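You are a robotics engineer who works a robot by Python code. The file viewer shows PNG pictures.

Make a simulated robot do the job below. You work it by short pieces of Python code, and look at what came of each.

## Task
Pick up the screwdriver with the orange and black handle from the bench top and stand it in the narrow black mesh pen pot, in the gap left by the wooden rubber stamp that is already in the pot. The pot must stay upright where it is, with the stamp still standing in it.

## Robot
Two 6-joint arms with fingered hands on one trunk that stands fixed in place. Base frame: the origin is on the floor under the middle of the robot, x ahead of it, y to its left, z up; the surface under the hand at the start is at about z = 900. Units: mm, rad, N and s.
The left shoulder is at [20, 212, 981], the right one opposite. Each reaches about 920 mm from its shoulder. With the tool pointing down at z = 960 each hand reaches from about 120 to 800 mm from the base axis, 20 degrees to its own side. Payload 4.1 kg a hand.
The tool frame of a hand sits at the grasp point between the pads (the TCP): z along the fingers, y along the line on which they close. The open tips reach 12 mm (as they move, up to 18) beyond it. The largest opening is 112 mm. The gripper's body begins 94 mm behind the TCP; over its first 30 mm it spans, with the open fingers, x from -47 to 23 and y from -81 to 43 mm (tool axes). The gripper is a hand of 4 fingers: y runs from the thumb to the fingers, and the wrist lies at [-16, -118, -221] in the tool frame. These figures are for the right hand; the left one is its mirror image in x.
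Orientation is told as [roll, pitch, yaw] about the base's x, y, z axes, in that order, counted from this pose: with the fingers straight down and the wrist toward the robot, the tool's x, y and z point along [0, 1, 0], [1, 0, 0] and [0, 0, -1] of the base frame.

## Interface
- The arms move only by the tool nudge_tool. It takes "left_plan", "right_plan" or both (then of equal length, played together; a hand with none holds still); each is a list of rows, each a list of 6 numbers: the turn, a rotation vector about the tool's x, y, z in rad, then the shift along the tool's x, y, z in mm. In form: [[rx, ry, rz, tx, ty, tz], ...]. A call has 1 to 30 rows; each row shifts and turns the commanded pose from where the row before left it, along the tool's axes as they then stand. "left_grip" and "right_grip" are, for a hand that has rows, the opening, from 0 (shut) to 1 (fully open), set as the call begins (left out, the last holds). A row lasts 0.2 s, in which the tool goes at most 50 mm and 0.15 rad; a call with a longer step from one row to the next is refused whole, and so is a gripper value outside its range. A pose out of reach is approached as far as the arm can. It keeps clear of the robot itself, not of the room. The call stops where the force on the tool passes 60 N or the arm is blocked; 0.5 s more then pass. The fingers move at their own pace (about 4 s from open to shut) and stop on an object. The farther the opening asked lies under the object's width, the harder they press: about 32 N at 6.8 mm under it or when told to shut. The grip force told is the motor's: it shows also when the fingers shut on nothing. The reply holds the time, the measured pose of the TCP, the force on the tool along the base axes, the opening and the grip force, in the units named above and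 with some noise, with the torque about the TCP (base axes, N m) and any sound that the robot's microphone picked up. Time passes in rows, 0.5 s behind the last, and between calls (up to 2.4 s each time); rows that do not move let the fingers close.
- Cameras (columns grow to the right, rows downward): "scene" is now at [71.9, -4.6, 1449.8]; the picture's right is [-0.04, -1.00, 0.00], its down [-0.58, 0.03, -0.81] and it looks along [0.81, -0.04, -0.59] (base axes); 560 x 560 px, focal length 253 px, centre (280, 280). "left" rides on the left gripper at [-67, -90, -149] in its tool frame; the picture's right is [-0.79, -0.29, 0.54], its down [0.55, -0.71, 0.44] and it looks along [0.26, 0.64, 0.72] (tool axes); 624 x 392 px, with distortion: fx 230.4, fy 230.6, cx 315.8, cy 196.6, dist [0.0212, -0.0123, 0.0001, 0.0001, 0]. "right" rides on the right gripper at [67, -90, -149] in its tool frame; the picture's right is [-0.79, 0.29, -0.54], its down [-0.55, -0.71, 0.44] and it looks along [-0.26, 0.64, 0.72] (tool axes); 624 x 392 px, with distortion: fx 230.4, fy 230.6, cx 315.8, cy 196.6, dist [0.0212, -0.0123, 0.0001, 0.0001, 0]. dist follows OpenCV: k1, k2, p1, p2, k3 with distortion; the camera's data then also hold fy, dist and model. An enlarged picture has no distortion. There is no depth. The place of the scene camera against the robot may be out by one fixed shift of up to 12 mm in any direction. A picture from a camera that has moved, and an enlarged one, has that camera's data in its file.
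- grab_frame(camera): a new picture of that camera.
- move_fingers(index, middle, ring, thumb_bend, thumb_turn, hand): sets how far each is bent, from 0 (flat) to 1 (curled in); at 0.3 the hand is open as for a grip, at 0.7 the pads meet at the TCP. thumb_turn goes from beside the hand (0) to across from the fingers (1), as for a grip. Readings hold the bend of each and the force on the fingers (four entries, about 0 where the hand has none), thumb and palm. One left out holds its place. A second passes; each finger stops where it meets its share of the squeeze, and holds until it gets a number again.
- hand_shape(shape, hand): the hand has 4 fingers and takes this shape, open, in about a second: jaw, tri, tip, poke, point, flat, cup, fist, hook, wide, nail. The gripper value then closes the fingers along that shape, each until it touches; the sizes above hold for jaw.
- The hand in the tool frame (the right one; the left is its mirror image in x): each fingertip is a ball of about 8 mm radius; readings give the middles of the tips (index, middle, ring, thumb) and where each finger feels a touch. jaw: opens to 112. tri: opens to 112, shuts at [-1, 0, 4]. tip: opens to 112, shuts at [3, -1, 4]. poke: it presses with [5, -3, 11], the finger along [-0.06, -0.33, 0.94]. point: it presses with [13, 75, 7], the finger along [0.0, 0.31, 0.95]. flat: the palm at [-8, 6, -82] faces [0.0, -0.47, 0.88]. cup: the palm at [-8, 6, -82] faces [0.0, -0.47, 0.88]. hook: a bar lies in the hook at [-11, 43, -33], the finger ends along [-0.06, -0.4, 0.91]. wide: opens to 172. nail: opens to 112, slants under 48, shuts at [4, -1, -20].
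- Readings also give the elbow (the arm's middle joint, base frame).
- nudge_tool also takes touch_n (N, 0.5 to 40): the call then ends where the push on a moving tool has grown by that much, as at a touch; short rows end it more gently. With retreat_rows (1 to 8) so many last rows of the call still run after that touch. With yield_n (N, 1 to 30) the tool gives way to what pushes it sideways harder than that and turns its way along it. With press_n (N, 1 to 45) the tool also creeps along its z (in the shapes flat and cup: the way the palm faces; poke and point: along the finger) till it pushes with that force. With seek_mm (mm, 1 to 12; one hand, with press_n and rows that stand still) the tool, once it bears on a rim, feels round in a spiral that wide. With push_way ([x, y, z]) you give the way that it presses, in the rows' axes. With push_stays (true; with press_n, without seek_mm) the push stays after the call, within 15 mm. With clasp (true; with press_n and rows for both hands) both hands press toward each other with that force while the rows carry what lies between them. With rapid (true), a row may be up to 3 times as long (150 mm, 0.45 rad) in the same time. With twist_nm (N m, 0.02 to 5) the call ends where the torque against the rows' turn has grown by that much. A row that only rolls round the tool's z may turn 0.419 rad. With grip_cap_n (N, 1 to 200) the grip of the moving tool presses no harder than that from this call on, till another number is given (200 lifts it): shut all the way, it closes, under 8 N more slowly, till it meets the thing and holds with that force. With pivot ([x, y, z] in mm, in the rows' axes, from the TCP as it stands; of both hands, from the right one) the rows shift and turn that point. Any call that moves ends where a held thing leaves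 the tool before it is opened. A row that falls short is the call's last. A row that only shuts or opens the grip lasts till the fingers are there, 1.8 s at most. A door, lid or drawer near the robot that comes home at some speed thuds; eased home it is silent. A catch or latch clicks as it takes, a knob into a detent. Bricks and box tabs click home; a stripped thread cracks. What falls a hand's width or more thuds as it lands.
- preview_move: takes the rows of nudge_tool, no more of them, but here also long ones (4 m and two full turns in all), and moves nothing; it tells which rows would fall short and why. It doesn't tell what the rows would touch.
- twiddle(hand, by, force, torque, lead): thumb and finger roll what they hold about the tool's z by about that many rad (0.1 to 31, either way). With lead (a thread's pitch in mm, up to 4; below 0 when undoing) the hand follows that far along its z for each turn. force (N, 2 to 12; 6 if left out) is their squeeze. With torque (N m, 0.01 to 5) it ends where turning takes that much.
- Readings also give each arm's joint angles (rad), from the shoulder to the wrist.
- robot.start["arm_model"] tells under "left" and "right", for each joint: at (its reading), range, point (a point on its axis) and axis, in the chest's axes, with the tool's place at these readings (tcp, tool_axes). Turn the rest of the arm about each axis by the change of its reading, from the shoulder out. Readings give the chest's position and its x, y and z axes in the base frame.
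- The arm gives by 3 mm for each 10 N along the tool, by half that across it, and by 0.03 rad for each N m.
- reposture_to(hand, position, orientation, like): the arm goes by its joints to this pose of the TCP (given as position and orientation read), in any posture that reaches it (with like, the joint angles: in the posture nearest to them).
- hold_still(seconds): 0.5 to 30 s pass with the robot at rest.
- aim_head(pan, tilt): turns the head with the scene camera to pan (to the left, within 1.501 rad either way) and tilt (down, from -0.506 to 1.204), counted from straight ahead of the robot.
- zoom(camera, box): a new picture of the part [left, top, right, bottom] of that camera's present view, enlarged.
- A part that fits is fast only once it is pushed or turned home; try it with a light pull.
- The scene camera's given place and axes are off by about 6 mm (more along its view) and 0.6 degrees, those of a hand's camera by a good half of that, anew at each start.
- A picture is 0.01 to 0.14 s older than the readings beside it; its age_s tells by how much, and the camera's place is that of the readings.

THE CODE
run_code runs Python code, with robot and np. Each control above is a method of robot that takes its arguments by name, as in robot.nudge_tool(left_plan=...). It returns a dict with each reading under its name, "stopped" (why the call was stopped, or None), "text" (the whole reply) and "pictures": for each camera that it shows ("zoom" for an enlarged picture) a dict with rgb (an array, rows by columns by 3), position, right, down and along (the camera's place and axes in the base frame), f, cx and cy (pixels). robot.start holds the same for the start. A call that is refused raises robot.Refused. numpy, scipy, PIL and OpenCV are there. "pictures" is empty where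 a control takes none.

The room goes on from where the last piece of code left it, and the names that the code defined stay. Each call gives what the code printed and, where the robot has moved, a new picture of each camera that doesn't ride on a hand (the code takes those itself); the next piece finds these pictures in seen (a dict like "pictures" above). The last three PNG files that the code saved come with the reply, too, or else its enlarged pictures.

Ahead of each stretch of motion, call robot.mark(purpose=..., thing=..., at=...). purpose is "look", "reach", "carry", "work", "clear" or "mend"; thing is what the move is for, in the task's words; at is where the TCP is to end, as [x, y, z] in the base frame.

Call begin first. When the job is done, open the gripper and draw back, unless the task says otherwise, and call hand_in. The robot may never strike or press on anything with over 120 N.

Request:
begin()

```text
The code runs in /workdir/runs/start0.
time: 0.0
left_position: [425.1, 182.8, 1211.0]
left_orientation: [0.0, 0.0, 0.001]
left_wrist_force: [1.0, -0.5, -0.2]
left_torque: [-0.02, -0.01, 0.02]
left_gripper_width: 111.3
left_grip_force: 0.1
left_shape: jaw
left_bend: [0.3, 0.3, 0.3, 0.3, 0.97]
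left_finger forces: [0.0, 0.0, 0.0, 0.1, 0.0, 0.1]
left_fingertips: [[-12.0, 63.0, 4.6], [10.6, 65.0, 3.8], [34.7, 65.2, 0.3], [0.6, -64.0, 2.0]]
left_joint angles: [-0.67, 0.016, 0.0, 1.648, -0.686, 1.192, 0.719]
left_elbow: [52.9, 317.0, 1339.5]
right_position: [438.8, -150.1, 1215.7]
right_orientation: [0.0, 0.001, 0.001]
right_wrist_force: [-0.6, 0.7, 0.1]
right_torque: [-0.01, 0.01, 0.04]
right_gripper_width: 111.9
right_grip_force: 0.1
right_shape: jaw
right_bend: [0.3, 0.3, 0.3, 0.3, 0.97]
right_finger forces: [0.0, 0.1, 0.1, 0.1, 0.0, 0.1]
right_fingertips: [[12.1, 63.1, 3.9], [-11.6, 64.1, 3.9], [-33.6, 63.7, -0.1], [-1.0, -64.5, 1.8]]
right_joint angles: [-0.717, 0.091, 0.0, 1.597, -0.702, 1.204, 0.775]
right_elbow: [70.0, -293.7, 1344.0]
chest position: [1.7, -0.6, 980.7]
chest axes: [[1.0, 0.0, 0.0], [0.0, 1.0, 0.0], [0.0, 0.0, 1.0]]
head pan, tilt: [-0.045, 0.625]
at 0 s; pictures: scene
```

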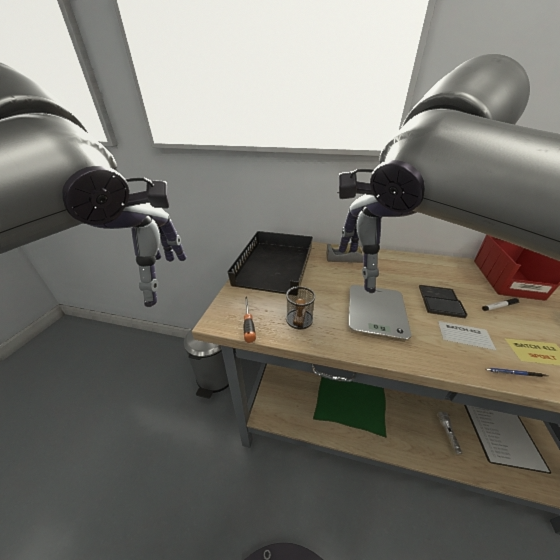

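```python
import numpy as np, cv2
from PIL import Image
print(robot.start.keys())
print(robot.start['arm_model'])
s=robot.start['pictures']['scene']
print({k:v for k,v in s.items() if k!='rgb'})
z=robot.zoom(camera='scene',box=[230,265,330,365])
Z0=z['pictures']['zoom']
print(z['text']); print({k:v for k,v in Z0.items() if k!='rgb'}, Z0['rgb'].shape)
Image.fromarray(Z0['rgb']).save('z0.png')
L0=robot.grab_frame(camera='left')['pictures']['left']; R0=robot.grab_frame(camera='right')['pictures']['right']
Image.fromarray(L0['rgb']).save('l0.png');Image.fromarray(R0['rgb']).save('r0.png')
print({k:v for k,v in L0.items() if k!='rgb'})
print({k:v for k,v in R0.items() if k!='rgb'})
```

```text
dict_keys(['stopped', 'text', 'time', 'left_position', 'left_orientation', 'left_wrist_force', 'left_torque', 'left_gripper_width', 'left_grip_force', 'left_shape', 'left_bend', 'left_finger forces', 'left_fingertips', 'left_joint angles', 'left_elbow', 'right_position', 'right_orientation', 'right_wrist_force', 'right_torque', 'right_gripper_width', 'right_grip_force', 'right_shape', 'right_bend', 'right_finger forces', 'right_fingertips', 'right_joint angles', 'right_elbow', 'chest position', 'chest axes', 'head pan, tilt', 'pictures', 'arm_model'])
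{'left': {'at': [-0.67056, 0.01553, 0.0, 1.64742, -0.68557, 1.19223, 0.7196], 'range': [[-2.25147, 2.25147], [-1.46608, 2.05949], [0.0, 0.0], [0.03491, 2.56563], [-2.86234, 2.86234], [-2.00713, 2.00713], [-3.00197, 3.00197]], 'point': [[20.0, 156.6, -151.4], [20.0, 211.9, 0.0], [21.4, 249.2, 105.3], [53.0, 314.8, 358.1], [125.7, 270.2, 404.0], [307.6, 200.2, 452.9], [349.8, 200.2, 397.0]], 'axis': [[0.0, 0.3429, 0.9394], [0.6214, 0.736, -0.2687], [0.0, 0.0, 0.0], [0.6214, 0.736, -0.2687], [-0.7802, 0.6128, -0.1256], [0.5267, 0.7519, 0.3967], [-0.6019, 0.0004, 0.7986]], 'slides': [False, False, False, False, False, False, False], 'tcp': [425.9, 183.6, 231.5], 'tool_axes': [[0.0005, 1.0, -0.0001], [1.0, -0.0005, 0.0002], [0.0002, -0.0001, -1.0]]}, 'right': {'at': [-0.71733, 0.09058, 0.0, 1.59628, -0.70092, 1.2041, 0.77475], 'range': [[-2.25147, 2.25147], [-1.46608, 2.05949], [0.0, 0.0], [0.03491, 2.56563], [-2.86234, 2.86234], [-2.00713, 2.00713], [-3.00197, 3.00197]], 'point': [[20.0, -156.6, -151.4], [20.0, -211.9, 0.0], [27.6, -243.8, 106.7], [72.6, -294.8, 360.9], [143.1, -245.9, 406.1], [320.9, -165.9, 454.4], [363.1, -165.9, 398.5]], 'axis': [[0.0, 0.3429, -0.9394], [-0.6574, 0.7079, 0.2584], [0.0, 0.0, 0.0], [-0.6574, 0.7079, 0.2584], [0.7485, 0.6531, 0.1152], [-0.5587, 0.7146, -0.4211], [0.6018, -0.0001, -0.7986]], 'slides': [False, False, False, False, False, False, False], 'tcp': [439.1, -149.4, 233.0], 'tool_axes': [[0.0, 1.0, 0.0], [1.0, 0.0, 0.0], [0.0, 0.0, -1.0]]}}
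{'position': array([  71.9,   -4.6, 1449.8]), 'right': array([-0.0449, -0.999 ,  0.    ]), 'down': array([-0.5848,  0.0263, -0.8108]), 'along': array([ 0.81  , -0.0364, -0.5853]), 'f': 252.7, 'cx': 280.0, 'cy': 280.0, 'age_s': 0.032}
5.60 times; it has an f, cx and cy of its own
{'position': array([  71.9,   -4.6, 1449.8]), 'right': array([-0.0449, -0.999 ,  0.    ]), 'down': array([-0.5848,  0.0263, -0.8108]), 'along': array([ 0.81  , -0.0364, -0.5853]), 'f': 1415.3, 'cx': 280.0, 'cy': 84.0, 'age_s': 0.032} (560, 560, 3)
{'position': array([ 335.4,  116.2, 1361.9]), 'right': array([-0.2869, -0.7921, -0.5387]), 'down': array([-0.7108,  0.5531, -0.4347]), 'along': array([ 0.6422,  0.2583, -0.7217]), 'f': 230.4, 'cx': 315.8, 'cy': 196.6, 'fy': 230.6, 'dist': array([ 0.0212, -0.0123,  0.0001,  0.0001,  0.    ]), 'model': 'radial', 'age_s': 0.022}
{'position': array([ 348.2,  -81.9, 1362.7]), 'right': array([ 0.285 , -0.7923,  0.5395]), 'down': array([-0.7097, -0.5527, -0.4368]), 'along': array([ 0.6442, -0.2583, -0.7199]), 'f': 230.4, 'cx': 315.8, 'cy': 196.6, 'fy': 230.6, 'dist': array([ 0.0212, -0.0123,  0.0001,  0.0001,  0.    ]), 'model': 'radial', 'age_s': 0.024}
at 0 s; pictures: z0.png, l0.png, r0.png
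```

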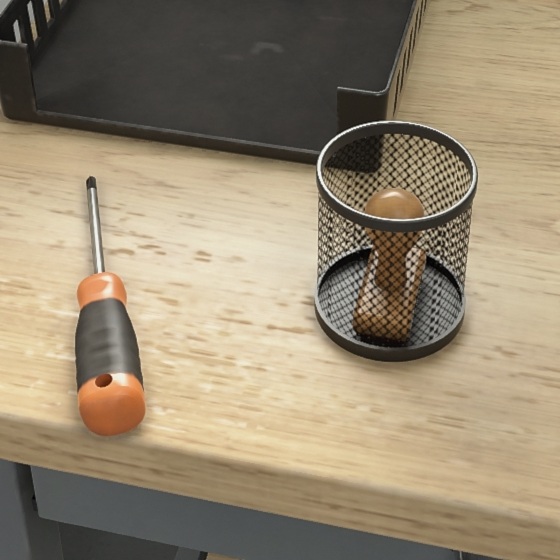

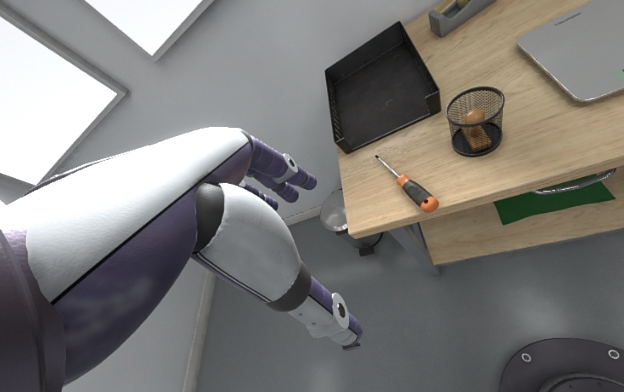

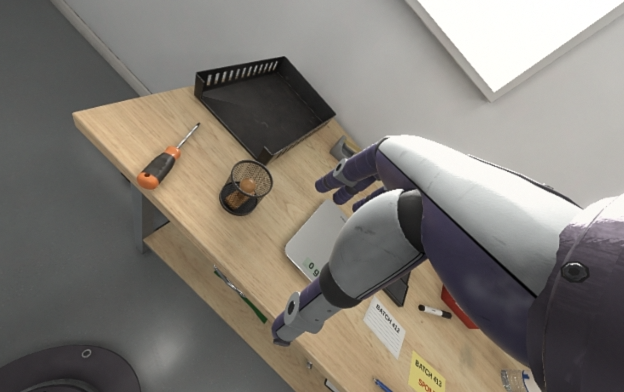

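```python
def zm(cam,box,name):
    z=robot.zoom(camera=cam,box=box)
    Z=z['pictures']['zoom']
    Image.fromarray(Z['rgb']).save(name)
    print(name,z['text'],{k:v for k,v in Z.items() if k!='rgb'}, Z['rgb'].shape)
    return Z
ZL=zm('left',[365,80,515,230],'zl.png')
ZR=zm('right',[130,100,280,250],'zr.png')
```

```text
zl.png 2.60 times; it has an f, cx and cy of its own {'position': array([ 335.4,  116.2, 1361.9]), 'right': array([-0.2869, -0.7921, -0.5387]), 'down': array([-0.7108,  0.5531, -0.4347]), 'along': array([ 0.6422,  0.2583, -0.7217]), 'f': 599.6, 'cx': -8.6, 'cy': 301.6, 'age_s': 0.022} (388, 624, 3)
zr.png 2.60 times; it has an f, cx and cy of its own {'position': array([ 348.2,  -81.9, 1362.7]), 'right': array([ 0.285 , -0.7923,  0.5395]), 'down': array([-0.7097, -0.5527, -0.4368]), 'along': array([ 0.6442, -0.2583, -0.7199]), 'f': 598.6, 'cx': 597.6, 'cy': 249.8, 'age_s': 0.024} (388, 624, 3)
at 0 s; pictures: zl.png, zr.png
```

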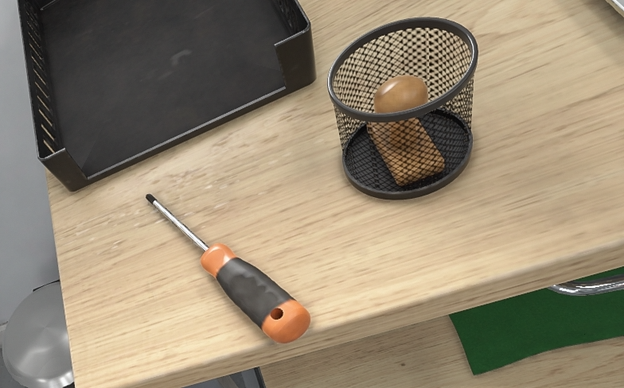

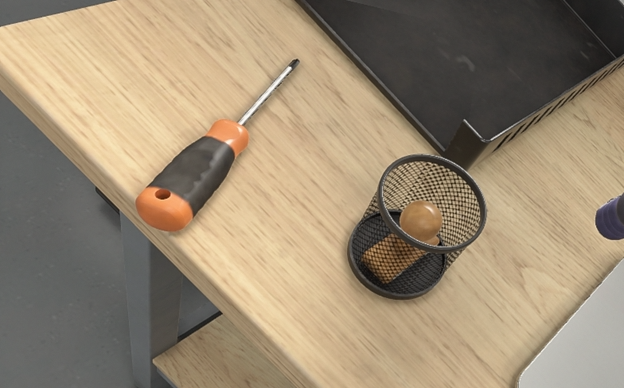

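```python
def ray(C,u,v):
    d=C['along']+C['right']*(u-C['cx'])/C['f']+C['down']*(v-C['cy'])/C.get('fy',C['f'])
    return np.array(C['position'],float), d/np.linalg.norm(d)
def tri(obs):
    A=np.zeros((3,3));b=np.zeros(3)
    rs=[ray(*o) for o in obs]
    for p,d in rs:
        M=np.eye(3)-np.outer(d,d);A+=M;b+=M@p
    x=np.linalg.solve(A,b)
    return x,[round(float(np.linalg.norm(np.cross(x-p,d))),1) for p,d in rs]
def proj(C,P):
    q=np.atleast_2d(P)-C['position']
    z=q@C['along']
    return np.stack([C['cx']+C['f']*(q@C['right'])/z, C['cy']+C.get('fy',C['f'])*(q@C['down'])/z],-1)
def onz(C,u,v,z):
    p,d=ray(C,u,v); return p+d*(z-p[2])/d[2]
np.set_printoptions(precision=2,suppress=True)
print('tip',tri([(Z0,91,178),(ZL,147,195),(ZR,298,60)]))
print('neck',tri([(Z0,100,273),(ZL,208,250),(ZR,240,124)]))
print('hole',tri([(Z0,103.5,380),(ZL,277,313.5),(ZR,163,194)]))
print('knob',tri([(Z0,394,212),(ZL,401,97),(ZR,421,220)]))
print('traycorner',tri([(Z0,338,89),(ZL,275,45),(ZR,465,120)]))
PL=zm('left',[436,80,516,160],'pl.png')
PR=zm('right',[210,152,282,224],'pr.png')
PS=zm('scene',[275,282,325,332],'ps.png')
```

```text
tip (array([745.82,  86.54, 896.83]), [5.6, 2.8, 3.0])
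neck (array([645.16,  73.94, 909.65]), [5.3, 3.5, 1.9])
hole (array([553.05,  65.65, 925.98]), [5.2, 2.8, 2.6])
knob (array([624.33, -83.71, 966.35]), [4.9, 1.8, 3.3])
traycorner (array([748.3 , -65.05, 957.56]), [4.4, 1.6, 3.3])
pl.png 4.89 times; it has an f, cx and cy of its own {'position': array([ 335.4,  116.2, 1361.9]), 'right': array([-0.29, -0.79, -0.54]), 'down': array([-0.71,  0.55, -0.43]), 'along': array([ 0.64,  0.26, -0.72]), 'f': 1127.6, 'cx': -465.6, 'cy': 565.6, 'age_s': 0.022} (388, 624, 3)
pr.png 5.41 times; it has an f, cx and cy of its own {'position': array([ 348.2,  -81.9, 1362.7]), 'right': array([ 0.28, -0.79,  0.54]), 'down': array([-0.71, -0.55, -0.44]), 'along': array([ 0.64, -0.26, -0.72]), 'f': 1245.8, 'cx': 688.2, 'cy': 240.5, 'age_s': 0.024} (388, 624, 3)
ps.png 11.20 times; it has an f, cx and cy of its own {'position': array([  71.9,   -4.6, 1449.8]), 'right': array([-0.04, -1.  ,  0.  ]), 'down': array([-0.58,  0.03, -0.81]), 'along': array([ 0.81, -0.04, -0.59]), 'f': 2830.5, 'cx': 56.0, 'cy': -22.4, 'age_s': 0.032} (560, 560, 3)
at 0 s; pictures: pl.png, pr.png, ps.png
```

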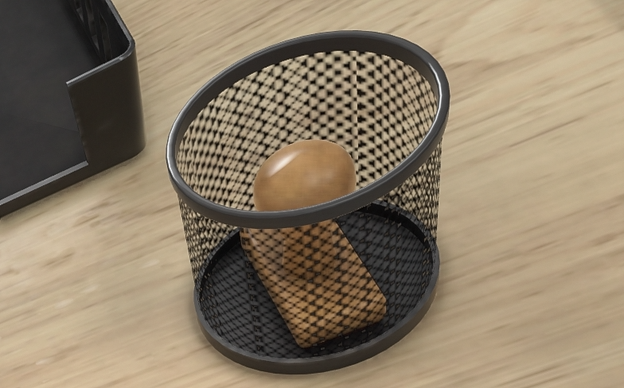

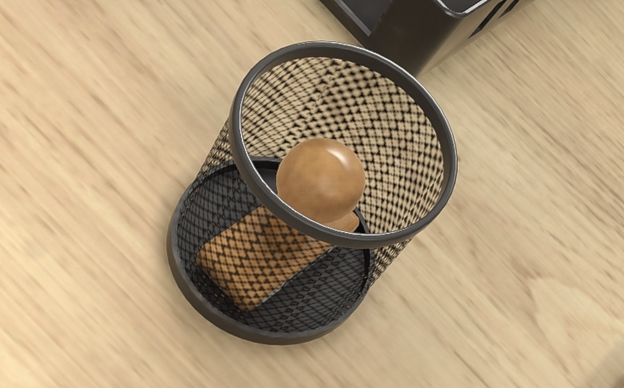

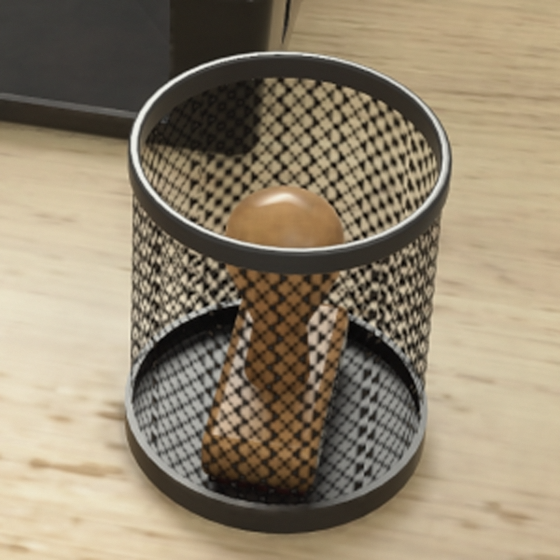

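```python
from scipy.optimize import least_squares
from scipy.spatial.transform import Rotation as Rot
def big(C,name,box=None,s=3,pts=None,curves=None):
    im=C['rgb']
    if box is None: box=[0,0,im.shape[1],im.shape[0]]
    l,t,r,b=box
    o=cv2.resize(np.ascontiguousarray(im[t:b,l:r]),None,fx=s,fy=s,interpolation=cv2.INTER_CUBIC)
    if curves is not None:
        for c,col in curves:
            q=((np.array(c)-[l,t])*s).round().astype(np.int32)
            cv2.polylines(o,[q],False,col,1,cv2.LINE_AA)
    if pts is not None:
        for p in pts:
            q=((np.array(p)-[l,t])*s).round().astype(int)
            cv2.drawMarker(o,(int(q[0]),int(q[1])),(0,255,0),cv2.MARKER_CROSS,10,1)
    for u in range((l+19)//20*20,r,20):
        cv2.line(o,(int((u-l)*s),0),(int((u-l)*s),6),(255,0,0),1); cv2.putText(o,str(u),(int((u-l)*s)-10,18),0,0.35,(255,0,0),1)
    for v in range((t+19)//20*20,b,20):
        cv2.line(o,(0,int((v-t)*s)),(6,int((v-t)*s)),(255,0,0),1); cv2.putText(o,str(v),(8,int((v-t)*s)+4),0,0.35,(255,0,0),1)
    if name: Image.fromarray(o).save(name)
    return o
def adj(C,e):
    D=dict(C); R=Rot.from_rotvec(e[3:]).as_matrix()
    D['position']=C['position']+e[:3]
    for k in('right','down','along'): D[k]=R@C[k]
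    return D
def circ(c,r,n=360):
    a=np.linspace(0,2*np.pi,n+1); return np.stack([c[0]+r*np.cos(a),c[1]+r*np.sin(a),np.full(n+1,c[2])],1)
top={'S':[(132,148),(160,90),(220,59),(290,53),(370,70),(430,112),(449,160),(420,215),(360,243),(290,251),(210,235),(155,198)],
     'L':[(171,155),(190,105),(250,58),(340,34),(410,45),(444,90),(425,145),(380,183),(320,207),(260,215),(205,204)],
     'R':[(237,115),(255,68),(320,44),(390,65),(440,115),(452,165),(430,217),(370,238),(300,218),(255,172)]}
bot={'S':[(127,445),(150,488),(200,521),(275,533),(350,517),(405,480),(426,440)],
     'L':[(197,325),(225,358),(290,374),(360,360),(415,322),(437,285)],
     'R':[(167,250),(180,290),(225,330),(280,345),(330,332)]}
cams={'S':PS,'L':PL,'R':PR}; cz={'S':Z0,'L':ZL,'R':ZR}
pts=[{'S':(91,178),'L':(147,195),'R':(298,60)},{'S':(100,273),'L':(208,250),'R':(240,124)},{'S':(103.5,380),'L':(277,313.5),'R':(163,194)},{'S':(394,214),'L':(401,97),'R':(421,220)},{'S':(338,89),'L':(275,45),'R':(465,120)}]
def res(x):
    E={k:x[i*6:i*6+6] for i,k in enumerate('SLR')}
    r=[]
    for k,(a,b) in zip('SLR',[(6,.0105),(3,.005),(3,.005)]):
        r+=list(E[k][:3]/a)+list(E[k][3:]/b)
    cx,cy,zt,zb,rt,rb=x[18:24]
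    for k in 'SLR':
        C=adj(cams[k],E[k])
        r+=[(np.linalg.norm(onz(C,u,v,zt)[:2]-[cx,cy])-rt)/0.7 for u,v in top[k]]
        r+=[(np.linalg.norm(onz(C,u,v,zb)[:2]-[cx,cy])-rb)/0.7 for u,v in bot[k]]
        C=adj(cz[k],E[k])
        for i,p in enumerate(pts):
            r+=list((proj(C,x[24+3*i:27+3*i])[0]-p[k])/1.3)
    r.append((rb-rt-1.2)/0.5)
    return np.array(r)
x0=np.r_[np.zeros(18),622,-83,998,900,39,40,745,86,900,645,74,910,553,65,926,624,-83,966,748,-65,957]
S=least_squares(res,x0,x_scale='jac'); x=S.x
np.set_printoptions(precision=3,suppress=True)
print(x[:18].reshape(3,6)); print('pot',x[18:24]); print(x[24:].reshape(-1,3)); print(np.sqrt(np.mean(S.fun**2)))
E={k:x[i*6:i*6+6] for i,k in enumerate('SLR')}
pot=x[18:24].copy()
for k,box in zip('SLR',[[100,30,480,550],[150,10,470,388],[150,20,480,360]]):
    C=adj(cams[k],E[k])
    big(C,f'f{k}.png',box,s=2 if k=='S' else 3,curves=[(proj(C,circ([pot[0],pot[1],pot[2]],pot[4])),(0,255,0)),(proj(C,circ([pot[0],pot[1],pot[3]],pot[5])),(0,255,255))])
```

```text
[[-0.141  4.818 -2.999  0.001 -0.004  0.003]
 [ 1.985 -1.352 -2.805 -0.001  0.003 -0.   ]
 [-1.95   0.148  3.554 -0.002  0.003  0.002]]
pot [622.307 -80.891 997.808 902.536  39.451  40.785]
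[[738.444  87.56  903.004]
 [639.463  74.972 916.109]
 [549.009  66.913 931.068]
 [620.674 -80.712 969.403]
 [740.956 -61.638 963.073]]
0.6021529835308426
at 0 s; pictures: fS.png, fL.png, fR.png
```

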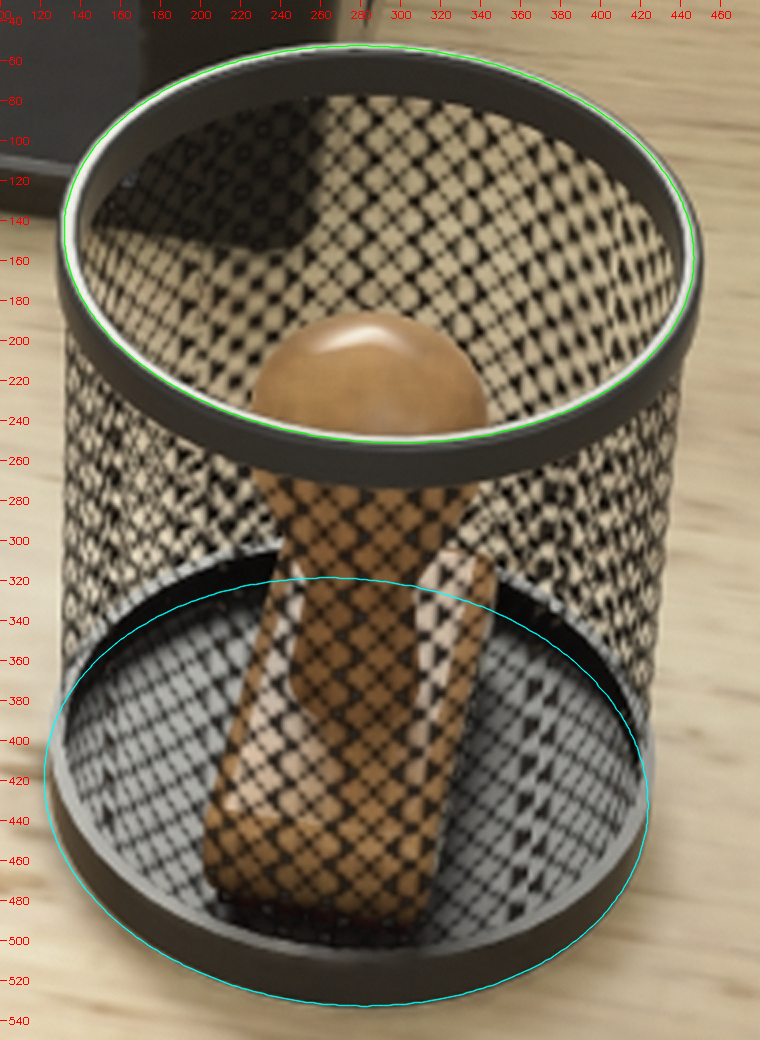

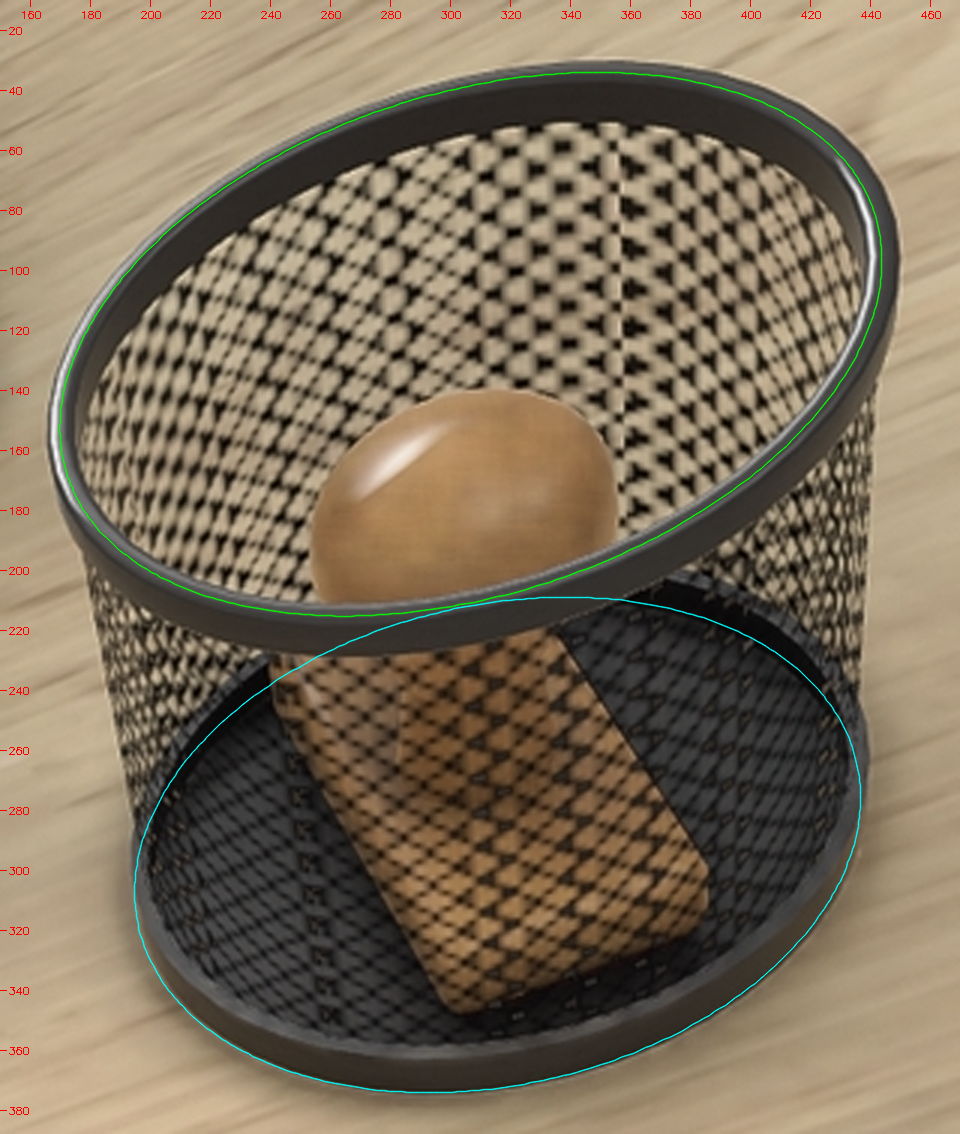

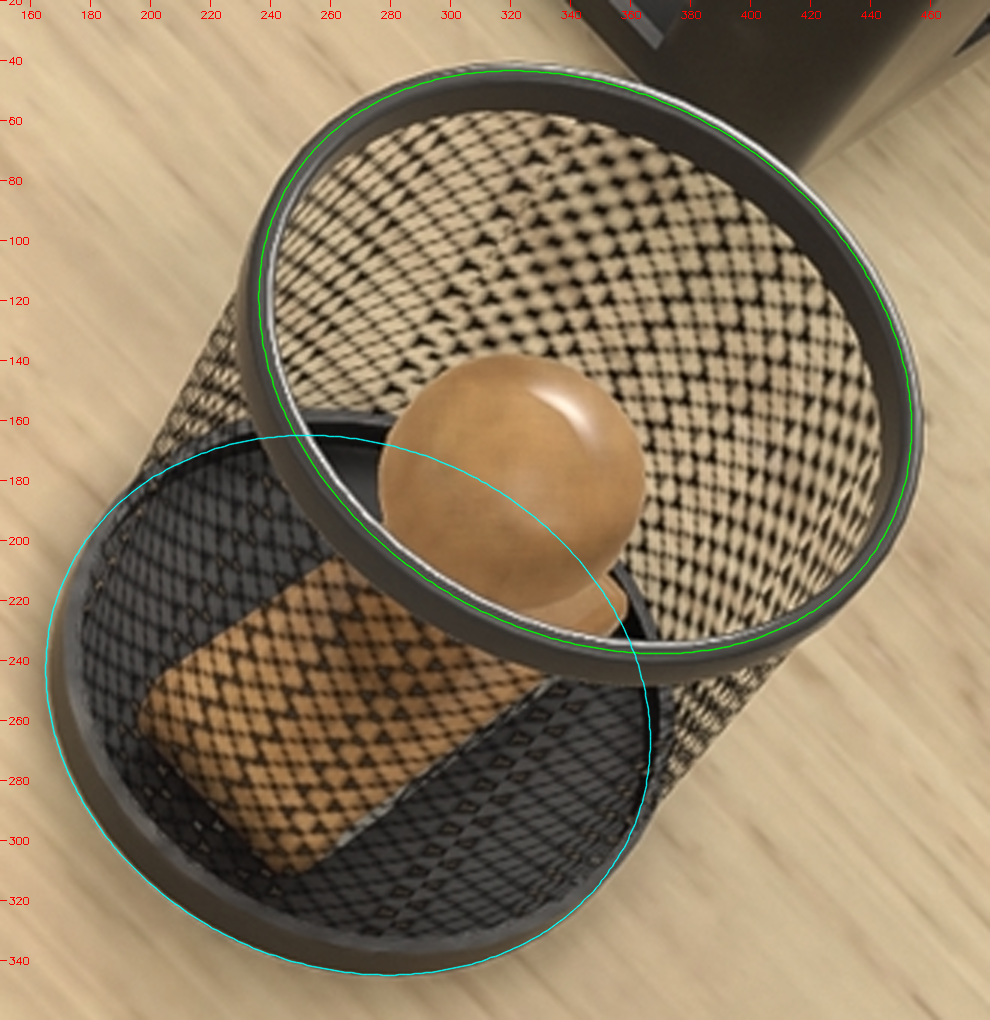

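```python
CS,CL,CR=[adj(cams[k],E[k]) for k in 'SLR']
np.set_printoptions(precision=1,suppress=True)
for z in (920,924):
    print(z,'S',[onz(CS,u,v,z) for u,v in [(203,435),(316,445),(349,312),(241,300)]])
    print(z,'R',[onz(CR,u,v,z) for u,v in [(205,244),(258,293),(361,217),(262,206)]])
SS=zm('scene',[222,293,276,347],'ss.png'); SL=zm('left',[368,148,446,216],'sl.png'); SR=zm('right',[132,116,206,194],'sr.png')
```

```text
920 S [array([600.4, -59.7, 920. ]), array([595.5, -88.7, 920. ]), array([ 645.8, -103.7,  920. ]), array([652. , -74.5, 920. ])]
920 R [array([599.7, -59.3, 920. ]), array([593.8, -85.9, 920. ]), array([ 649.4, -102.7,  920. ]), array([627.8, -68. , 920. ])]
924 S [array([596.4, -59.2, 924. ]), array([591.5, -88. , 924. ]), array([ 641.5, -102.9,  924. ]), array([647.6, -74. , 924. ])]
924 R [array([597.4, -59.5, 924. ]), array([591.5, -85.8, 924. ]), array([ 646.7, -102.5,  924. ]), array([625.3, -68.1, 924. ])]
ss.png 10.37 times; it has an f, cx and cy of its own {'position': array([  71.9,   -4.6, 1449.8]), 'right': array([-0., -1.,  0.]), 'down': array([-0.6,  0. , -0.8]), 'along': array([ 0.8, -0. , -0.6]), 'f': 2620.9, 'cx': 601.5, 'cy': -134.8, 'age_s': 0.032} (560, 560, 3)
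sl.png 5.72 times; it has an f, cx and cy of its own {'position': array([ 335.4,  116.2, 1361.9]), 'right': array([-0.3, -0.8, -0.5]), 'down': array([-0.7,  0.6, -0.4]), 'along': array([ 0.6,  0.3, -0.7]), 'f': 1318.8, 'cx': -207.8, 'cy': 277.4, 'age_s': 0.022} (388, 624, 3)
sr.png 5.02 times; it has an f, cx and cy of its own {'position': array([ 348.2,  -81.9, 1362.7]), 'right': array([ 0.3, -0.8,  0.5]), 'down': array([-0.7, -0.6, -0.4]), 'along': array([ 0.6, -0.3, -0.7]), 'f': 1155.9, 'cx': 1043.1, 'cy': 401.4, 'age_s': 0.024} (388, 624, 3)
at 0 s; pictures: ss.png, sl.png, sr.png
```

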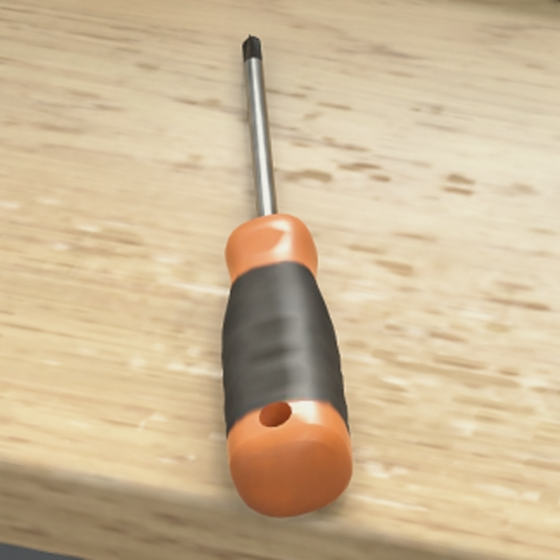

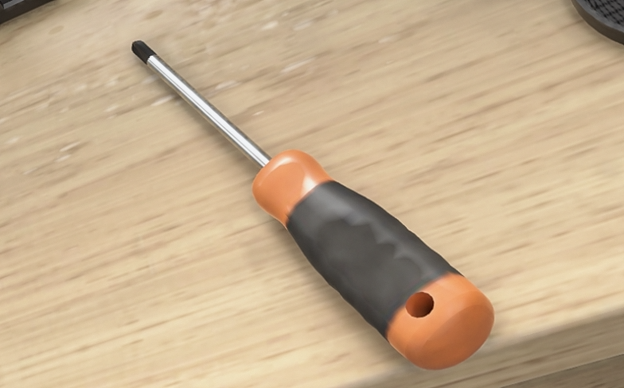

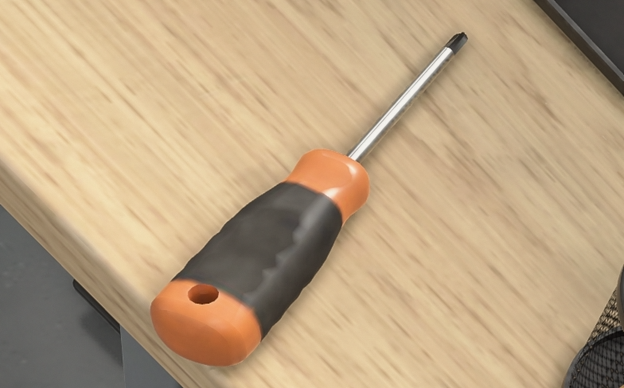

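```python
DS,DL,DR=adj(SS,E['S']),adj(SL,E['L']),adj(SR,E['R'])
print('tip',tri([(DS,251,37),(DL,134,43),(DR,465,34)]))
print('black end',tri([(DS,253.5,59),(DL,150,59),(DR,450,51)]))
print('hole',tri([(DS,275,413),(DL,419.5,304.5),(DR,203,294)]))
# visual hull of handle from hand-drawn outlines
pS=[(268,213),(245,220),(229,235),(225,255),(232,285),(223,320),(221,360),(226,430),(231,485),(245,508),(280,518),(320,508),(345,490),(353,465),(347,410),(340,350),(330,315),(317,278),(318,250),(308,225),(290,214)]
pL=[(270,160),(255,178),(252,192),(262,207),(284,225),(305,258),(340,295),(385,338),(410,362),(440,370),(470,357),(490,335),(494,312),(482,292),(460,273),(420,240),(380,206),(332,180),(315,158),(297,150)]
pR=[(348,156),(325,149),(306,153),(296,167),(284,182),(250,203),(215,237),(173,279),(153,300),(151,320),(165,345),(200,364),(230,366),(250,355),(262,338),(295,298),(325,255),(343,224),(362,205),(370,185),(364,168)]
def mask(p,C):
    m=np.zeros(C['rgb'].shape[:2],np.uint8); cv2.fillPoly(m,[np.array(p,np.int32)],1); return m
g=np.stack(np.meshgrid(np.arange(520,660,1.),np.arange(40,100,.5),np.arange(890,945,.5),indexing='ij'),-1).reshape(-1,3)
ok=np.ones(len(g),bool)
for p,C in((pS,DS),(pL,DL),(pR,DR)):
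    m=mask(p,C); q=proj(C,g).astype(int)
    ins=(q[:,0]>=0)&(q[:,0]<m.shape[1])&(q[:,1]>=0)&(q[:,1]<m.shape[0])
    ok&=ins; ok[ins]&=m[q[ins,1],q[ins,0]]>0
H=g[ok]
for xx in range(525,655,5):
    h=H[H[:,0]==xx]
    if len(h):
        hh=h[np.abs(h[:,2]-917)<1]
        print(xx,'y',h[:,1].min(),h[:,1].max(),'c',(h[:,1].min()+h[:,1].max())/2,'w',np.ptp(h[:,1]),'z',h[:,2].min(),h[:,2].max())
for z in (912,915,918): print(z,onz(DS,267,213,z),onz(DL,265,162,z),onz(DR,354,158,z))
print(tri([(DS,267,213),(DL,265,162),(DR,354,158)]))

AM=robot.start['arm_model']; CH=np.array(robot.start['chest position'])
def fk(hand,q,allp=False):
    m=AM[hand]; R=np.eye(3); t=np.zeros(3); P=[]
    for i in range(7):
        p=np.array(m['point'][i]); P.append(R@p+t+CH)
        a=np.array(m['axis'][i])
        if np.linalg.norm(a)<.5: continue
        Ri=Rot.from_rotvec(a/np.linalg.norm(a)*(q[i]-m['at'][i])).as_matrix()
        t=t+R@(p-Ri@p); R=R@Ri
    pos=R@np.array(m['tcp'])+t+CH; RR=R@np.array(m['tool_axes']).T
    return (pos,RR,np.array(P)) if allp else (pos,RR)
idx=[0,1,3,4,5,6]
def ik(hand,p,R,q0):
    rg=np.array(AM[hand]['range'])[idx]
    def f(v):
        q=np.zeros(7);q[idx]=v; pp,RR=fk(hand,q)
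        return np.r_[pp-p,200*Rot.from_matrix(RR@R.T).as_rotvec()]
    s=least_squares(f,np.clip(np.array(q0)[idx],rg[:,0]+1e-4,rg[:,1]-1e-4),bounds=(rg[:,0],rg[:,1]))
    q=np.zeros(7);q[idx]=s.x; return q,np.linalg.norm(s.fun)
R0t=np.array([[0,1,0],[1,0,0],[0,0,-1.]]).T
def Rof(rpy): return Rot.from_euler('xyz',rpy).as_matrix()@R0t
def rpyof(R): return Rot.from_matrix(R@R0t.T).as_euler('xyz')
print(fk('left',robot.start['left_joint angles']))
```

```text
tip (array([738.3,  87.7, 904. ]), [0.4, 0.3, 0.5])
black end (array([724.2,  86.1, 905.5]), [0.8, 0.7, 0.2])
hole (array([549. ,  67.2, 931. ]), [0.9, 0.6, 0.3])
525 y 55.5 66.0 c 60.75 w 10.5 z 933.5 944.5
530 y 53.0 70.5 c 61.75 w 17.5 z 921.5 944.5
535 y 51.5 75.0 c 63.25 w 23.5 z 909.0 944.5
540 y 49.5 78.5 c 64.0 w 29.0 z 900.5 944.5
545 y 48.5 79.0 c 63.75 w 30.5 z 894.5 944.5
550 y 48.0 80.0 c 64.0 w 32.0 z 890.0 944.5
555 y 49.0 80.5 c 64.75 w 31.5 z 890.0 944.5
560 y 49.5 81.5 c 65.5 w 32.0 z 890.0 944.5
565 y 50.0 82.0 c 66.0 w 32.0 z 890.0 944.5
570 y 51.0 82.5 c 66.75 w 31.5 z 890.0 944.5
575 y 51.5 83.5 c 67.5 w 32.0 z 890.0 944.5
580 y 52.5 84.0 c 68.25 w 31.5 z 890.0 944.5
585 y 53.0 84.5 c 68.75 w 31.5 z 890.0 944.5
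590 y 54.0 85.0 c 69.5 w 31.0 z 890.0 944.5
595 y 54.5 85.5 c 70.0 w 31.0 z 890.0 944.5
600 y 56.0 85.5 c 70.75 w 29.5 z 890.0 944.5
605 y 57.5 85.5 c 71.5 w 28.0 z 890.0 944.5
610 y 58.5 85.0 c 71.75 w 26.5 z 890.0 944.5
615 y 60.0 85.0 c 72.5 w 25.0 z 890.0 940.5
620 y 61.0 85.0 c 73.0 w 24.0 z 890.0 935.5
625 y 61.0 86.0 c 73.5 w 25.0 z 890.0 931.0
630 y 61.5 87.0 c 74.25 w 25.5 z 890.0 926.5
635 y 63.5 86.5 c 75.0 w 23.0 z 890.0 921.5
640 y 66.0 86.0 c 76.0 w 20.0 z 890.0 914.0
645 y 68.5 86.0 c 77.25 w 17.5 z 890.0 906.5
650 y 71.0 84.0 c 77.5 w 13.0 z 890.0 898.5
912 [645.7  75.8 912. ] [642.2  76.4 912. ] [642.6  75.8 912. ]
915 [642.5  75.4 915. ] [640.2  76.7 915. ] [640.6  74.7 915. ]
918 [639.3  75.  918. ] [638.1  76.9 918. ] [638.7  73.7 918. ]
(array([641.5,  75.7, 914.3]), [1.2, 1.2, 0.7])
(array([ 427.7,  183.1, 1211.8]), array([[ 0.,  1., -0.],
       [ 1., -0.,  0.],
       [ 0., -0., -1.]]))
at 0 s; pictures: none, as the robot has not moved
```

```python
np.set_printoptions(precision=2,suppress=True,linewidth=170)
def unit(v): v=np.array(v,float); return v/np.linalg.norm(v)
def hd(a): a=np.radians(a); return np.array([np.cos(a),np.sin(a),0])
UP=np.array([0,0,1.])
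PC=np.array([622.3,-80.9,904.])
sd=unit(hd(7.2)-0.07*UP)   # butt -> tip
def grasp_R(hand):
    x=sd if hand=='left' else -sd
    z=unit(-UP-(-UP@x)*x); return np.stack([x,np.cross(z,x),z],1)
def stand_R(hand,head,lean,leanhead):
    x=-UP if hand=='left' else UP; z=hd(head)
    R=np.stack([x,np.cross(z,x),z],1)
    return Rot.from_rotvec(np.cross(UP,hd(leanhead))*np.radians(lean)).as_matrix()@R
def follow(hand,q,poses,n=12,show=True):
    p0,R0=fk(hand,q)
    for p1,R1 in poses:
        rv=Rot.from_matrix(R1@R0.T).as_rotvec(); mx=0;me=0
        for t in np.linspace(0,1,n+1)[1:]:
            qn,e=ik(hand,p0+(p1-p0)*t,Rot.from_rotvec(rv*t).as_matrix()@R0,q); mx=max(mx,np.abs(qn-q).max()); me=max(me,e); q=qn
        P=fk(hand,q,True)[2]
        if show: print('  ',p1,'q',q,'err %.1f step %.2f'%(me,mx),'elbow',P[3].round(),'wrist',P[5].round(),P[6].round())
        p0,R0=p1,R1
    return q
for hand,gap,heads in (('left',-106,(-50,-70,-90)),('left',74,(-50,-70)),('right',74,(50,70,90))):
    for h in heads:
        print(hand,gap,h)
        q=np.array(robot.start[hand+'_joint angles'])
        G=np.array([565,66,920.]); Rg=grasp_R(hand)
        Rf=stand_R(hand,h,9,gap); ax=Rf[:,0]*(1 if hand=='left' else -1)
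        Pf=PC+20*hd(gap)-175*ax
        Ra=stand_R(hand,h,0,gap); Pa=PC+27*hd(gap)+UP*(175+115)
        follow(hand,q,[(G+UP*80,Rg),(G,Rg),(G+UP*60,Rg),(Pa,Ra),(Pf,Rf)])
```

```text
left -106 -50
   [ 565.   66. 1000.] q [-0.29  0.77  0.    0.95  0.29  1.32 -1.19] err 0.0 step 0.20 elbow [ 296.  217. 1235.] wrist [ 582.  187. 1220.] [ 583.  145. 1164.]
   [565.  66. 920.] q [-0.24  0.81  0.    1.14  0.32  1.12 -1.31] err 0.0 step 0.02 elbow [ 308.  223. 1221.] wrist [ 582.  187. 1140.] [ 583.  145. 1084.]
   [565.  66. 980.] q [-0.28  0.78  0.    1.01  0.3   1.26 -1.22] err 0.0 step 0.01 elbow [ 298.  219. 1233.] wrist [ 582.  187. 1200.] [ 583.  145. 1144.]
   [ 614.86 -106.85 1194.  ] q [-0.34  0.55  0.    1.73  2.86  0.58 -1.67] err 59.3 step 0.48 elbow [ 234.  244. 1287.] wrist [ 426.   62. 1173.] [ 487.   28. 1174.]
   [ 609.24 -126.44 1076.85] q [-0.28  0.76  0.    1.88  2.86  0.96 -1.91] err 61.6 step 0.03 elbow [ 293.  222. 1238.] wrist [ 423.   47. 1050.] [ 484.   12. 1054.]
left -106 -70
   [ 565.   66. 1000.] q [-0.29  0.77  0.    0.95  0.29  1.32 -1.19] err 0.0 step 0.20 elbow [ 296.  217. 1235.] wrist [ 582.  187. 1220.] [ 583.  145. 1164.]
   [565.  66. 920.] q [-0.24  0.81  0.    1.14  0.32  1.12 -1.31] err 0.0 step 0.02 elbow [ 308.  223. 1221.] wrist [ 582.  187. 1140.] [ 583.  145. 1084.]
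   [565.  66. 980.] q [-0.28  0.78  0.    1.01  0.3   1.26 -1.22] err 0.0 step 0.01 elbow [ 298.  219. 1233.] wrist [ 582.  187. 1200.] [ 583.  145. 1144.]
   [ 614.86 -106.85 1194.  ] q [-0.35  0.55  0.    1.69  2.73  0.51 -1.55] err 0.0 step 0.45 elbow [ 234.  241. 1287.] wrist [ 428.   61. 1177.] [ 487.   23. 1177.]
   [ 609.24 -126.44 1076.85] q [-0.31  0.71  0.    1.84  2.83  0.77 -1.85] err 0.0 step 0.03 elbow [ 280.  222. 1251.] wrist [ 423.   42. 1078.] [ 482.    5. 1074.]
left -106 -90
   [ 565.   66. 1000.] q [-0.29  0.77  0.    0.95  0.29  1.32 -1.19] err 0.0 step 0.20 elbow [ 296.  217. 1235.] wrist [ 582.  187. 1220.] [ 583.  145. 1164.]
   [565.  66. 920.] q [-0.24  0.81  0.    1.14  0.32  1.12 -1.31] err 0.0 step 0.02 elbow [ 308.  223. 1221.] wrist [ 582.  187. 1140.] [ 583.  145. 1084.]
   [565.  66. 980.] q [-0.28  0.78  0.    1.01  0.3   1.26 -1.22] err 0.0 step 0.01 elbow [ 298.  219. 1233.] wrist [ 582.  187. 1200.] [ 583.  145. 1144.]
   [ 614.86 -106.85 1194.  ] q [-0.31  0.63  0.    1.32  1.65  0.56 -0.48] err 0.0 step 0.18 elbow [ 259.  235. 1269.] wrist [ 497.  115. 1178.] [ 539.   59. 1177.]
   [ 609.24 -126.44 1076.85] q [-0.26  0.75  0.    1.46  1.88  0.59 -0.96] err 0.0 step 0.04 elbow [ 292.  228. 1239.] wrist [ 491.   95. 1089.] [ 533.   40. 1082.]
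left 74 -50
   [ 565.   66. 1000.] q [-0.29  0.77  0.    0.95  0.29  1.32 -1.19] err 0.0 step 0.20 elbow [ 296.  217. 1235.] wrist [ 582.  187. 1220.] [ 583.  145. 1164.]
   [565.  66. 920.] q [-0.24  0.81  0.    1.14  0.32  1.12 -1.31] err 0.0 step 0.02 elbow [ 308.  223. 1221.] wrist [ 582.  187. 1140.] [ 583.  145. 1084.]
   [565.  66. 980.] q [-0.28  0.78  0.    1.01  0.3   1.26 -1.22] err 0.0 step 0.01 elbow [ 298.  219. 1233.] wrist [ 582.  187. 1200.] [ 583.  145. 1144.]
   [ 629.74  -54.95 1194.  ] q [-0.27  0.5   0.    1.77  2.86  0.59 -1.68] err 44.6 step 0.45 elbow [ 225.  265. 1290.] wrist [ 428.   97. 1173.] [ 491.   67. 1175.]
   [ 635.36  -35.36 1076.85] q [-0.15  0.69  0.    1.95  2.86  0.97 -1.61] err 44.1 step 0.03 elbow [ 285.  263. 1242.] wrist [ 425.  104. 1047.] [ 489.   77. 1049.]
left 74 -70
   [ 565.   66. 1000.] q [-0.29  0.77  0.    0.95  0.29  1.32 -1.19] err 0.0 step 0.20 elbow [ 296.  217. 1235.] wrist [ 582.  187. 1220.] [ 583.  145. 1164.]
   [565.  66. 920.] q [-0.24  0.81  0.    1.14  0.32  1.12 -1.31] err 0.0 step 0.02 elbow [ 308.  223. 1221.] wrist [ 582.  187. 1140.] [ 583.  145. 1084.]
   [565.  66. 980.] q [-0.28  0.78  0.    1.01  0.3   1.26 -1.22] err 0.0 step 0.01 elbow [ 298.  219. 1233.] wrist [ 582.  187. 1200.] [ 583.  145. 1144.]
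   [ 629.74  -54.95 1194.  ] q [-0.25  0.51  0.    1.64  2.47  0.47 -1.31] err 0.0 step 0.41 elbow [ 229.  266. 1287.] wrist [ 443.  113. 1177.] [ 502.   75. 1177.]
   [ 635.36  -35.36 1076.85] q [-0.11  0.71  0.    1.81  2.55  0.89 -1.39] err 0.0 step 0.04 elbow [ 290.  272. 1234.] wrist [ 447.  129. 1043.] [ 506.   91. 1047.]
right 74 50
   [ 565.   66. 1000.] q [-0.48  1.18  0.    0.24  0.32  1.7  -1.13] err 0.0 step 0.47 elbow [ 340.  -96. 1139.] wrist [ 611.  -47. 1220.] [ 602.   -6. 1164.]
   [565.  66. 920.] q [-0.44  1.09  0.    0.72  0.32  1.35 -1.29] err 0.0 step 0.11 elbow [ 335. -124. 1164.] wrist [ 611.  -47. 1140.] [ 602.   -6. 1084.]
   [565.  66. 980.] q [-0.47  1.11  0.    0.47  0.32  1.56 -1.19] err 0.0 step 0.03 elbow [ 334. -111. 1160.] wrist [ 611.  -47. 1200.] [ 602.   -6. 1144.]
   [ 629.74  -54.95 1194.  ] q [-0.12  0.37  0.    1.91  2.86  0.62 -1.69] err 15.1 step 0.37 elbow [ 187. -308. 1302.] wrist [ 405. -169. 1176.] [ 472. -149. 1176.]
   [ 635.36  -35.36 1076.85] q [-0.07  0.55  0.    2.01  2.86  0.84 -1.89] err 19.7 step 0.02 elbow [ 247. -300. 1266.] wrist [ 413. -157. 1080.] [ 480. -135. 1076.]
right 74 70
   [ 565.   66. 1000.] q [-0.48  1.18  0.    0.24  0.32  1.7  -1.13] err 0.0 step 0.47 elbow [ 340.  -96. 1139.] wrist [ 611.  -47. 1220.] [ 602.   -6. 1164.]
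   [565.  66. 920.] q [-0.44  1.09  0.    0.72  0.32  1.35 -1.29] err 0.0 step 0.11 elbow [ 335. -124. 1164.] wrist [ 611.  -47. 1140.] [ 602.   -6. 1084.]
   [565.  66. 980.] q [-0.47  1.11  0.    0.47  0.32  1.56 -1.19] err 0.0 step 0.03 elbow [ 334. -111. 1160.] wrist [ 611.  -47. 1200.] [ 602.   -6. 1144.]
   [ 629.74  -54.95 1194.  ] q [-0.07  0.4   0.    1.61  2.01  0.52 -0.89] err 0.0 step 0.22 elbow [ 201. -312. 1293.] wrist [ 443. -223. 1178.] [ 502. -184. 1178.]
   [ 635.36  -35.36 1076.85] q [-0.02  0.55  0.    1.74  2.22  0.59 -1.3 ] err 0.0 step 0.04 elbow [ 247. -310. 1263.] wrist [ 449. -203. 1094.] [ 507. -165. 1086.]
right 74 90
   [ 565.   66. 1000.] q [-0.48  1.18  0.    0.24  0.32  1.7  -1.13] err 0.0 step 0.47 elbow [ 340.  -96. 1139.] wrist [ 611.  -47. 1220.] [ 602.   -6. 1164.]
   [565.  66. 920.] q [-0.44  1.09  0.    0.72  0.32  1.35 -1.29] err 0.0 step 0.11 elbow [ 335. -124. 1164.] wrist [ 611.  -47. 1140.] [ 602.   -6. 1084.]
   [565.  66. 980.] q [-0.47  1.11  0.    0.47  0.32  1.56 -1.19] err 0.0 step 0.03 elbow [ 334. -111. 1160.] wrist [ 611.  -47. 1200.] [ 602.   -6. 1144.]
   [ 629.74  -54.95 1194.  ] q [-0.03  0.54  0.    1.27  1.42  0.83 -0.3 ] err 0.0 step 0.16 elbow [ 245. -308. 1265.] wrist [ 512. -276. 1178.] [ 554. -220. 1178.]
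   [ 635.36  -35.36 1076.85] q [-0.02  0.65  0.    1.38  1.43  0.76 -0.52] err 0.0 step 0.02 elbow [ 277. -302. 1239.] wrist [ 517. -256. 1099.] [ 559. -201. 1089.]
at 0 s; pictures: none, as the robot has not moved
```

```python
def pose(r,hand='left'): return np.array(r[hand+'_position'],float),Rof(r[hand+'_orientation'])
def rows_from(p,R,path):
    rows=[]
    for p1,R1 in path:
        rows.append([float(v) for v in np.r_[Rot.from_matrix(R.T@R1).as_rotvec(),R.T@(p1-p)]]); p,R=p1,R1
    return rows
def ease(n,a=0.25):
    t=(np.arange(n)+.5)/n; v=np.minimum(1,np.minimum(t,1-t)/a); return np.cumsum(v)/v.sum()
def slerp(R0,R1,t): return Rot.from_rotvec(Rot.from_matrix(R1@R0.T).as_rotvec()*t).as_matrix()@R0
def bez(P,t):
    P=[np.array(p,float) for p in P]
    while len(P)>1: P=[a+(b-a)*t for a,b in zip(P,P[1:])]
    return P[0]
def show(r):
    print('stopped',r['stopped'])
    print('\n'.join(l for l in r['text'].split('\n') if not l.startswith(('right_','chest','head'))))
def mx(rows):
    a=np.array(rows); return np.linalg.norm(a[:,:3],axis=1).max(),np.linalg.norm(a[:,3:],axis=1).max()
p0,R0_=pose(robot.start)
Rg=grasp_R('left'); G=np.array([566,66.2,923.])
Pre=G-Rg[:,2]*60
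path=[(bez([p0,Pre-Rg[:,2]*110,Pre],t),slerp(R0_,Rg,t)) for t in ease(14)]
rows=rows_from(p0,R0_,path); print(mx(rows))
pv=robot.preview_move(left_plan=rows); print(pv['text'])
robot.mark(purpose='reach',thing='screwdriver with the orange and black handle',at=G.tolist())
r=robot.nudge_tool(left_plan=rows,left_grip=0.58); show(r)
cmd=path[-1]
L1=robot.grab_frame(camera='left')['pictures']['left']; Image.fromarray(L1['rgb']).save('l1.png')
```

```text
(np.float64(0.13692714291272973), np.float64(37.186939690426016))
every row is in reach
left fingertips at the last pose, as now bent (base frame): [[566.0, 3.0, 981.0], [589.0, 5.0, 979.0], [612.0, 8.0, 981.0], [563.0, 131.0, 982.0]]
stopped None
time: 3.1
left_position: [570.5, 66.4, 984.5]
left_orientation: [-0.065, 0.0, -1.444]
left_wrist_force: [-0.7, 0.5, 0.1]
left_torque: [0.0, 0.0, -0.01]
left_gripper_width: 64.1
left_grip_force: 0.1
left_shape: jaw
left_bend: [0.47, 0.47, 0.46, 0.47, 1.0]
left_finger forces: [0.0, 0.0, 0.0, 0.0, 0.0, 0.0]
left_fingertips: [[-10.0, 39.7, 4.9], [10.2, 40.2, 3.7], [31.9, 41.1, 0.5], [0.3, -41.2, 4.1]]
left_joint angles: [-0.276, 0.801, 0.0, 0.946, 0.291, 1.299, -1.215]
left_elbow: [302.4, 216.8, 1227.3]
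left joints allow a turn about the tool's z of: [0.349, -0.873]
at 3 s; pictures: scene, l1.png
```

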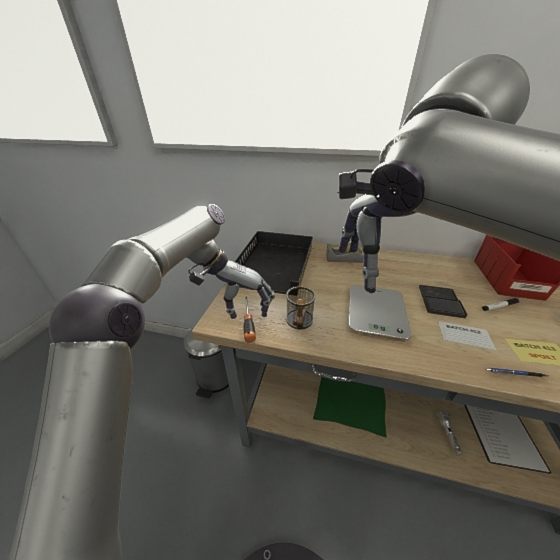

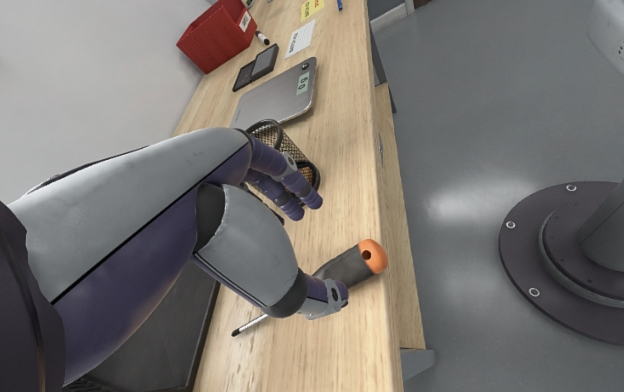

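```python
Z1=zm('left',[220,170,400,350],'z1.png')
print('tip',proj(Z1,[738.3,87.7,904]),'hole',proj(Z1,[549,67.2,931]))
p,R=pose(r); ft=p+np.array(r['left_fingertips'])@R.T
big(Z1,'z1.png',s=2,pts=proj(Z1,np.vstack([[738.3,87.7,904],[724.2,86.1,905.5],[549,67.2,931],ft])))
Z1s=adj(zm('scene',[210,270,290,350],'z1s.png'),E['S']); big(Z1s,'z1s.png',s=2,pts=proj(Z1s,ft))
Z1r=adj(zm('right',[60,60,240,220],'z1r.png'),E['R']); big(Z1r,'z1r.png',s=2,pts=proj(Z1r,ft));
```

```text
z1.png 2.17 times; it has an f, cx and cy of its own {'position': array([ 502.7,  149.6, 1138.1]), 'right': array([-0.86,  0.18, -0.48]), 'down': array([ 0.43,  0.77, -0.47]), 'along': array([ 0.29, -0.61, -0.74]), 'f': 500.6, 'cx': 324.4, 'cy': 57.6, 'age_s': 0.035} (388, 624, 3)
tip [[145.62 352.95]] hole [[430.7  183.21]]
z1s.png 7.00 times; it has an f, cx and cy of its own {'position': array([  71.9,   -4.7, 1449.8]), 'right': array([-0.04, -1.  ,  0.  ]), 'down': array([-0.58,  0.03, -0.81]), 'along': array([ 0.81, -0.04, -0.59]), 'f': 1769.1, 'cx': 490.0, 'cy': 70.0, 'age_s': 0.044} (560, 560, 3)
z1r.png 2.44 times; it has an f, cx and cy of its own {'position': array([ 348.2,  -82. , 1362.6]), 'right': array([ 0.28, -0.79,  0.54]), 'down': array([-0.71, -0.55, -0.44]), 'along': array([ 0.64, -0.26, -0.72]), 'f': 561.1, 'cx': 714.3, 'cy': 331.4, 'age_s': 0.037} (388, 624, 3)
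at 3 s; pictures: z1.png, z1s.png, z1r.png
```

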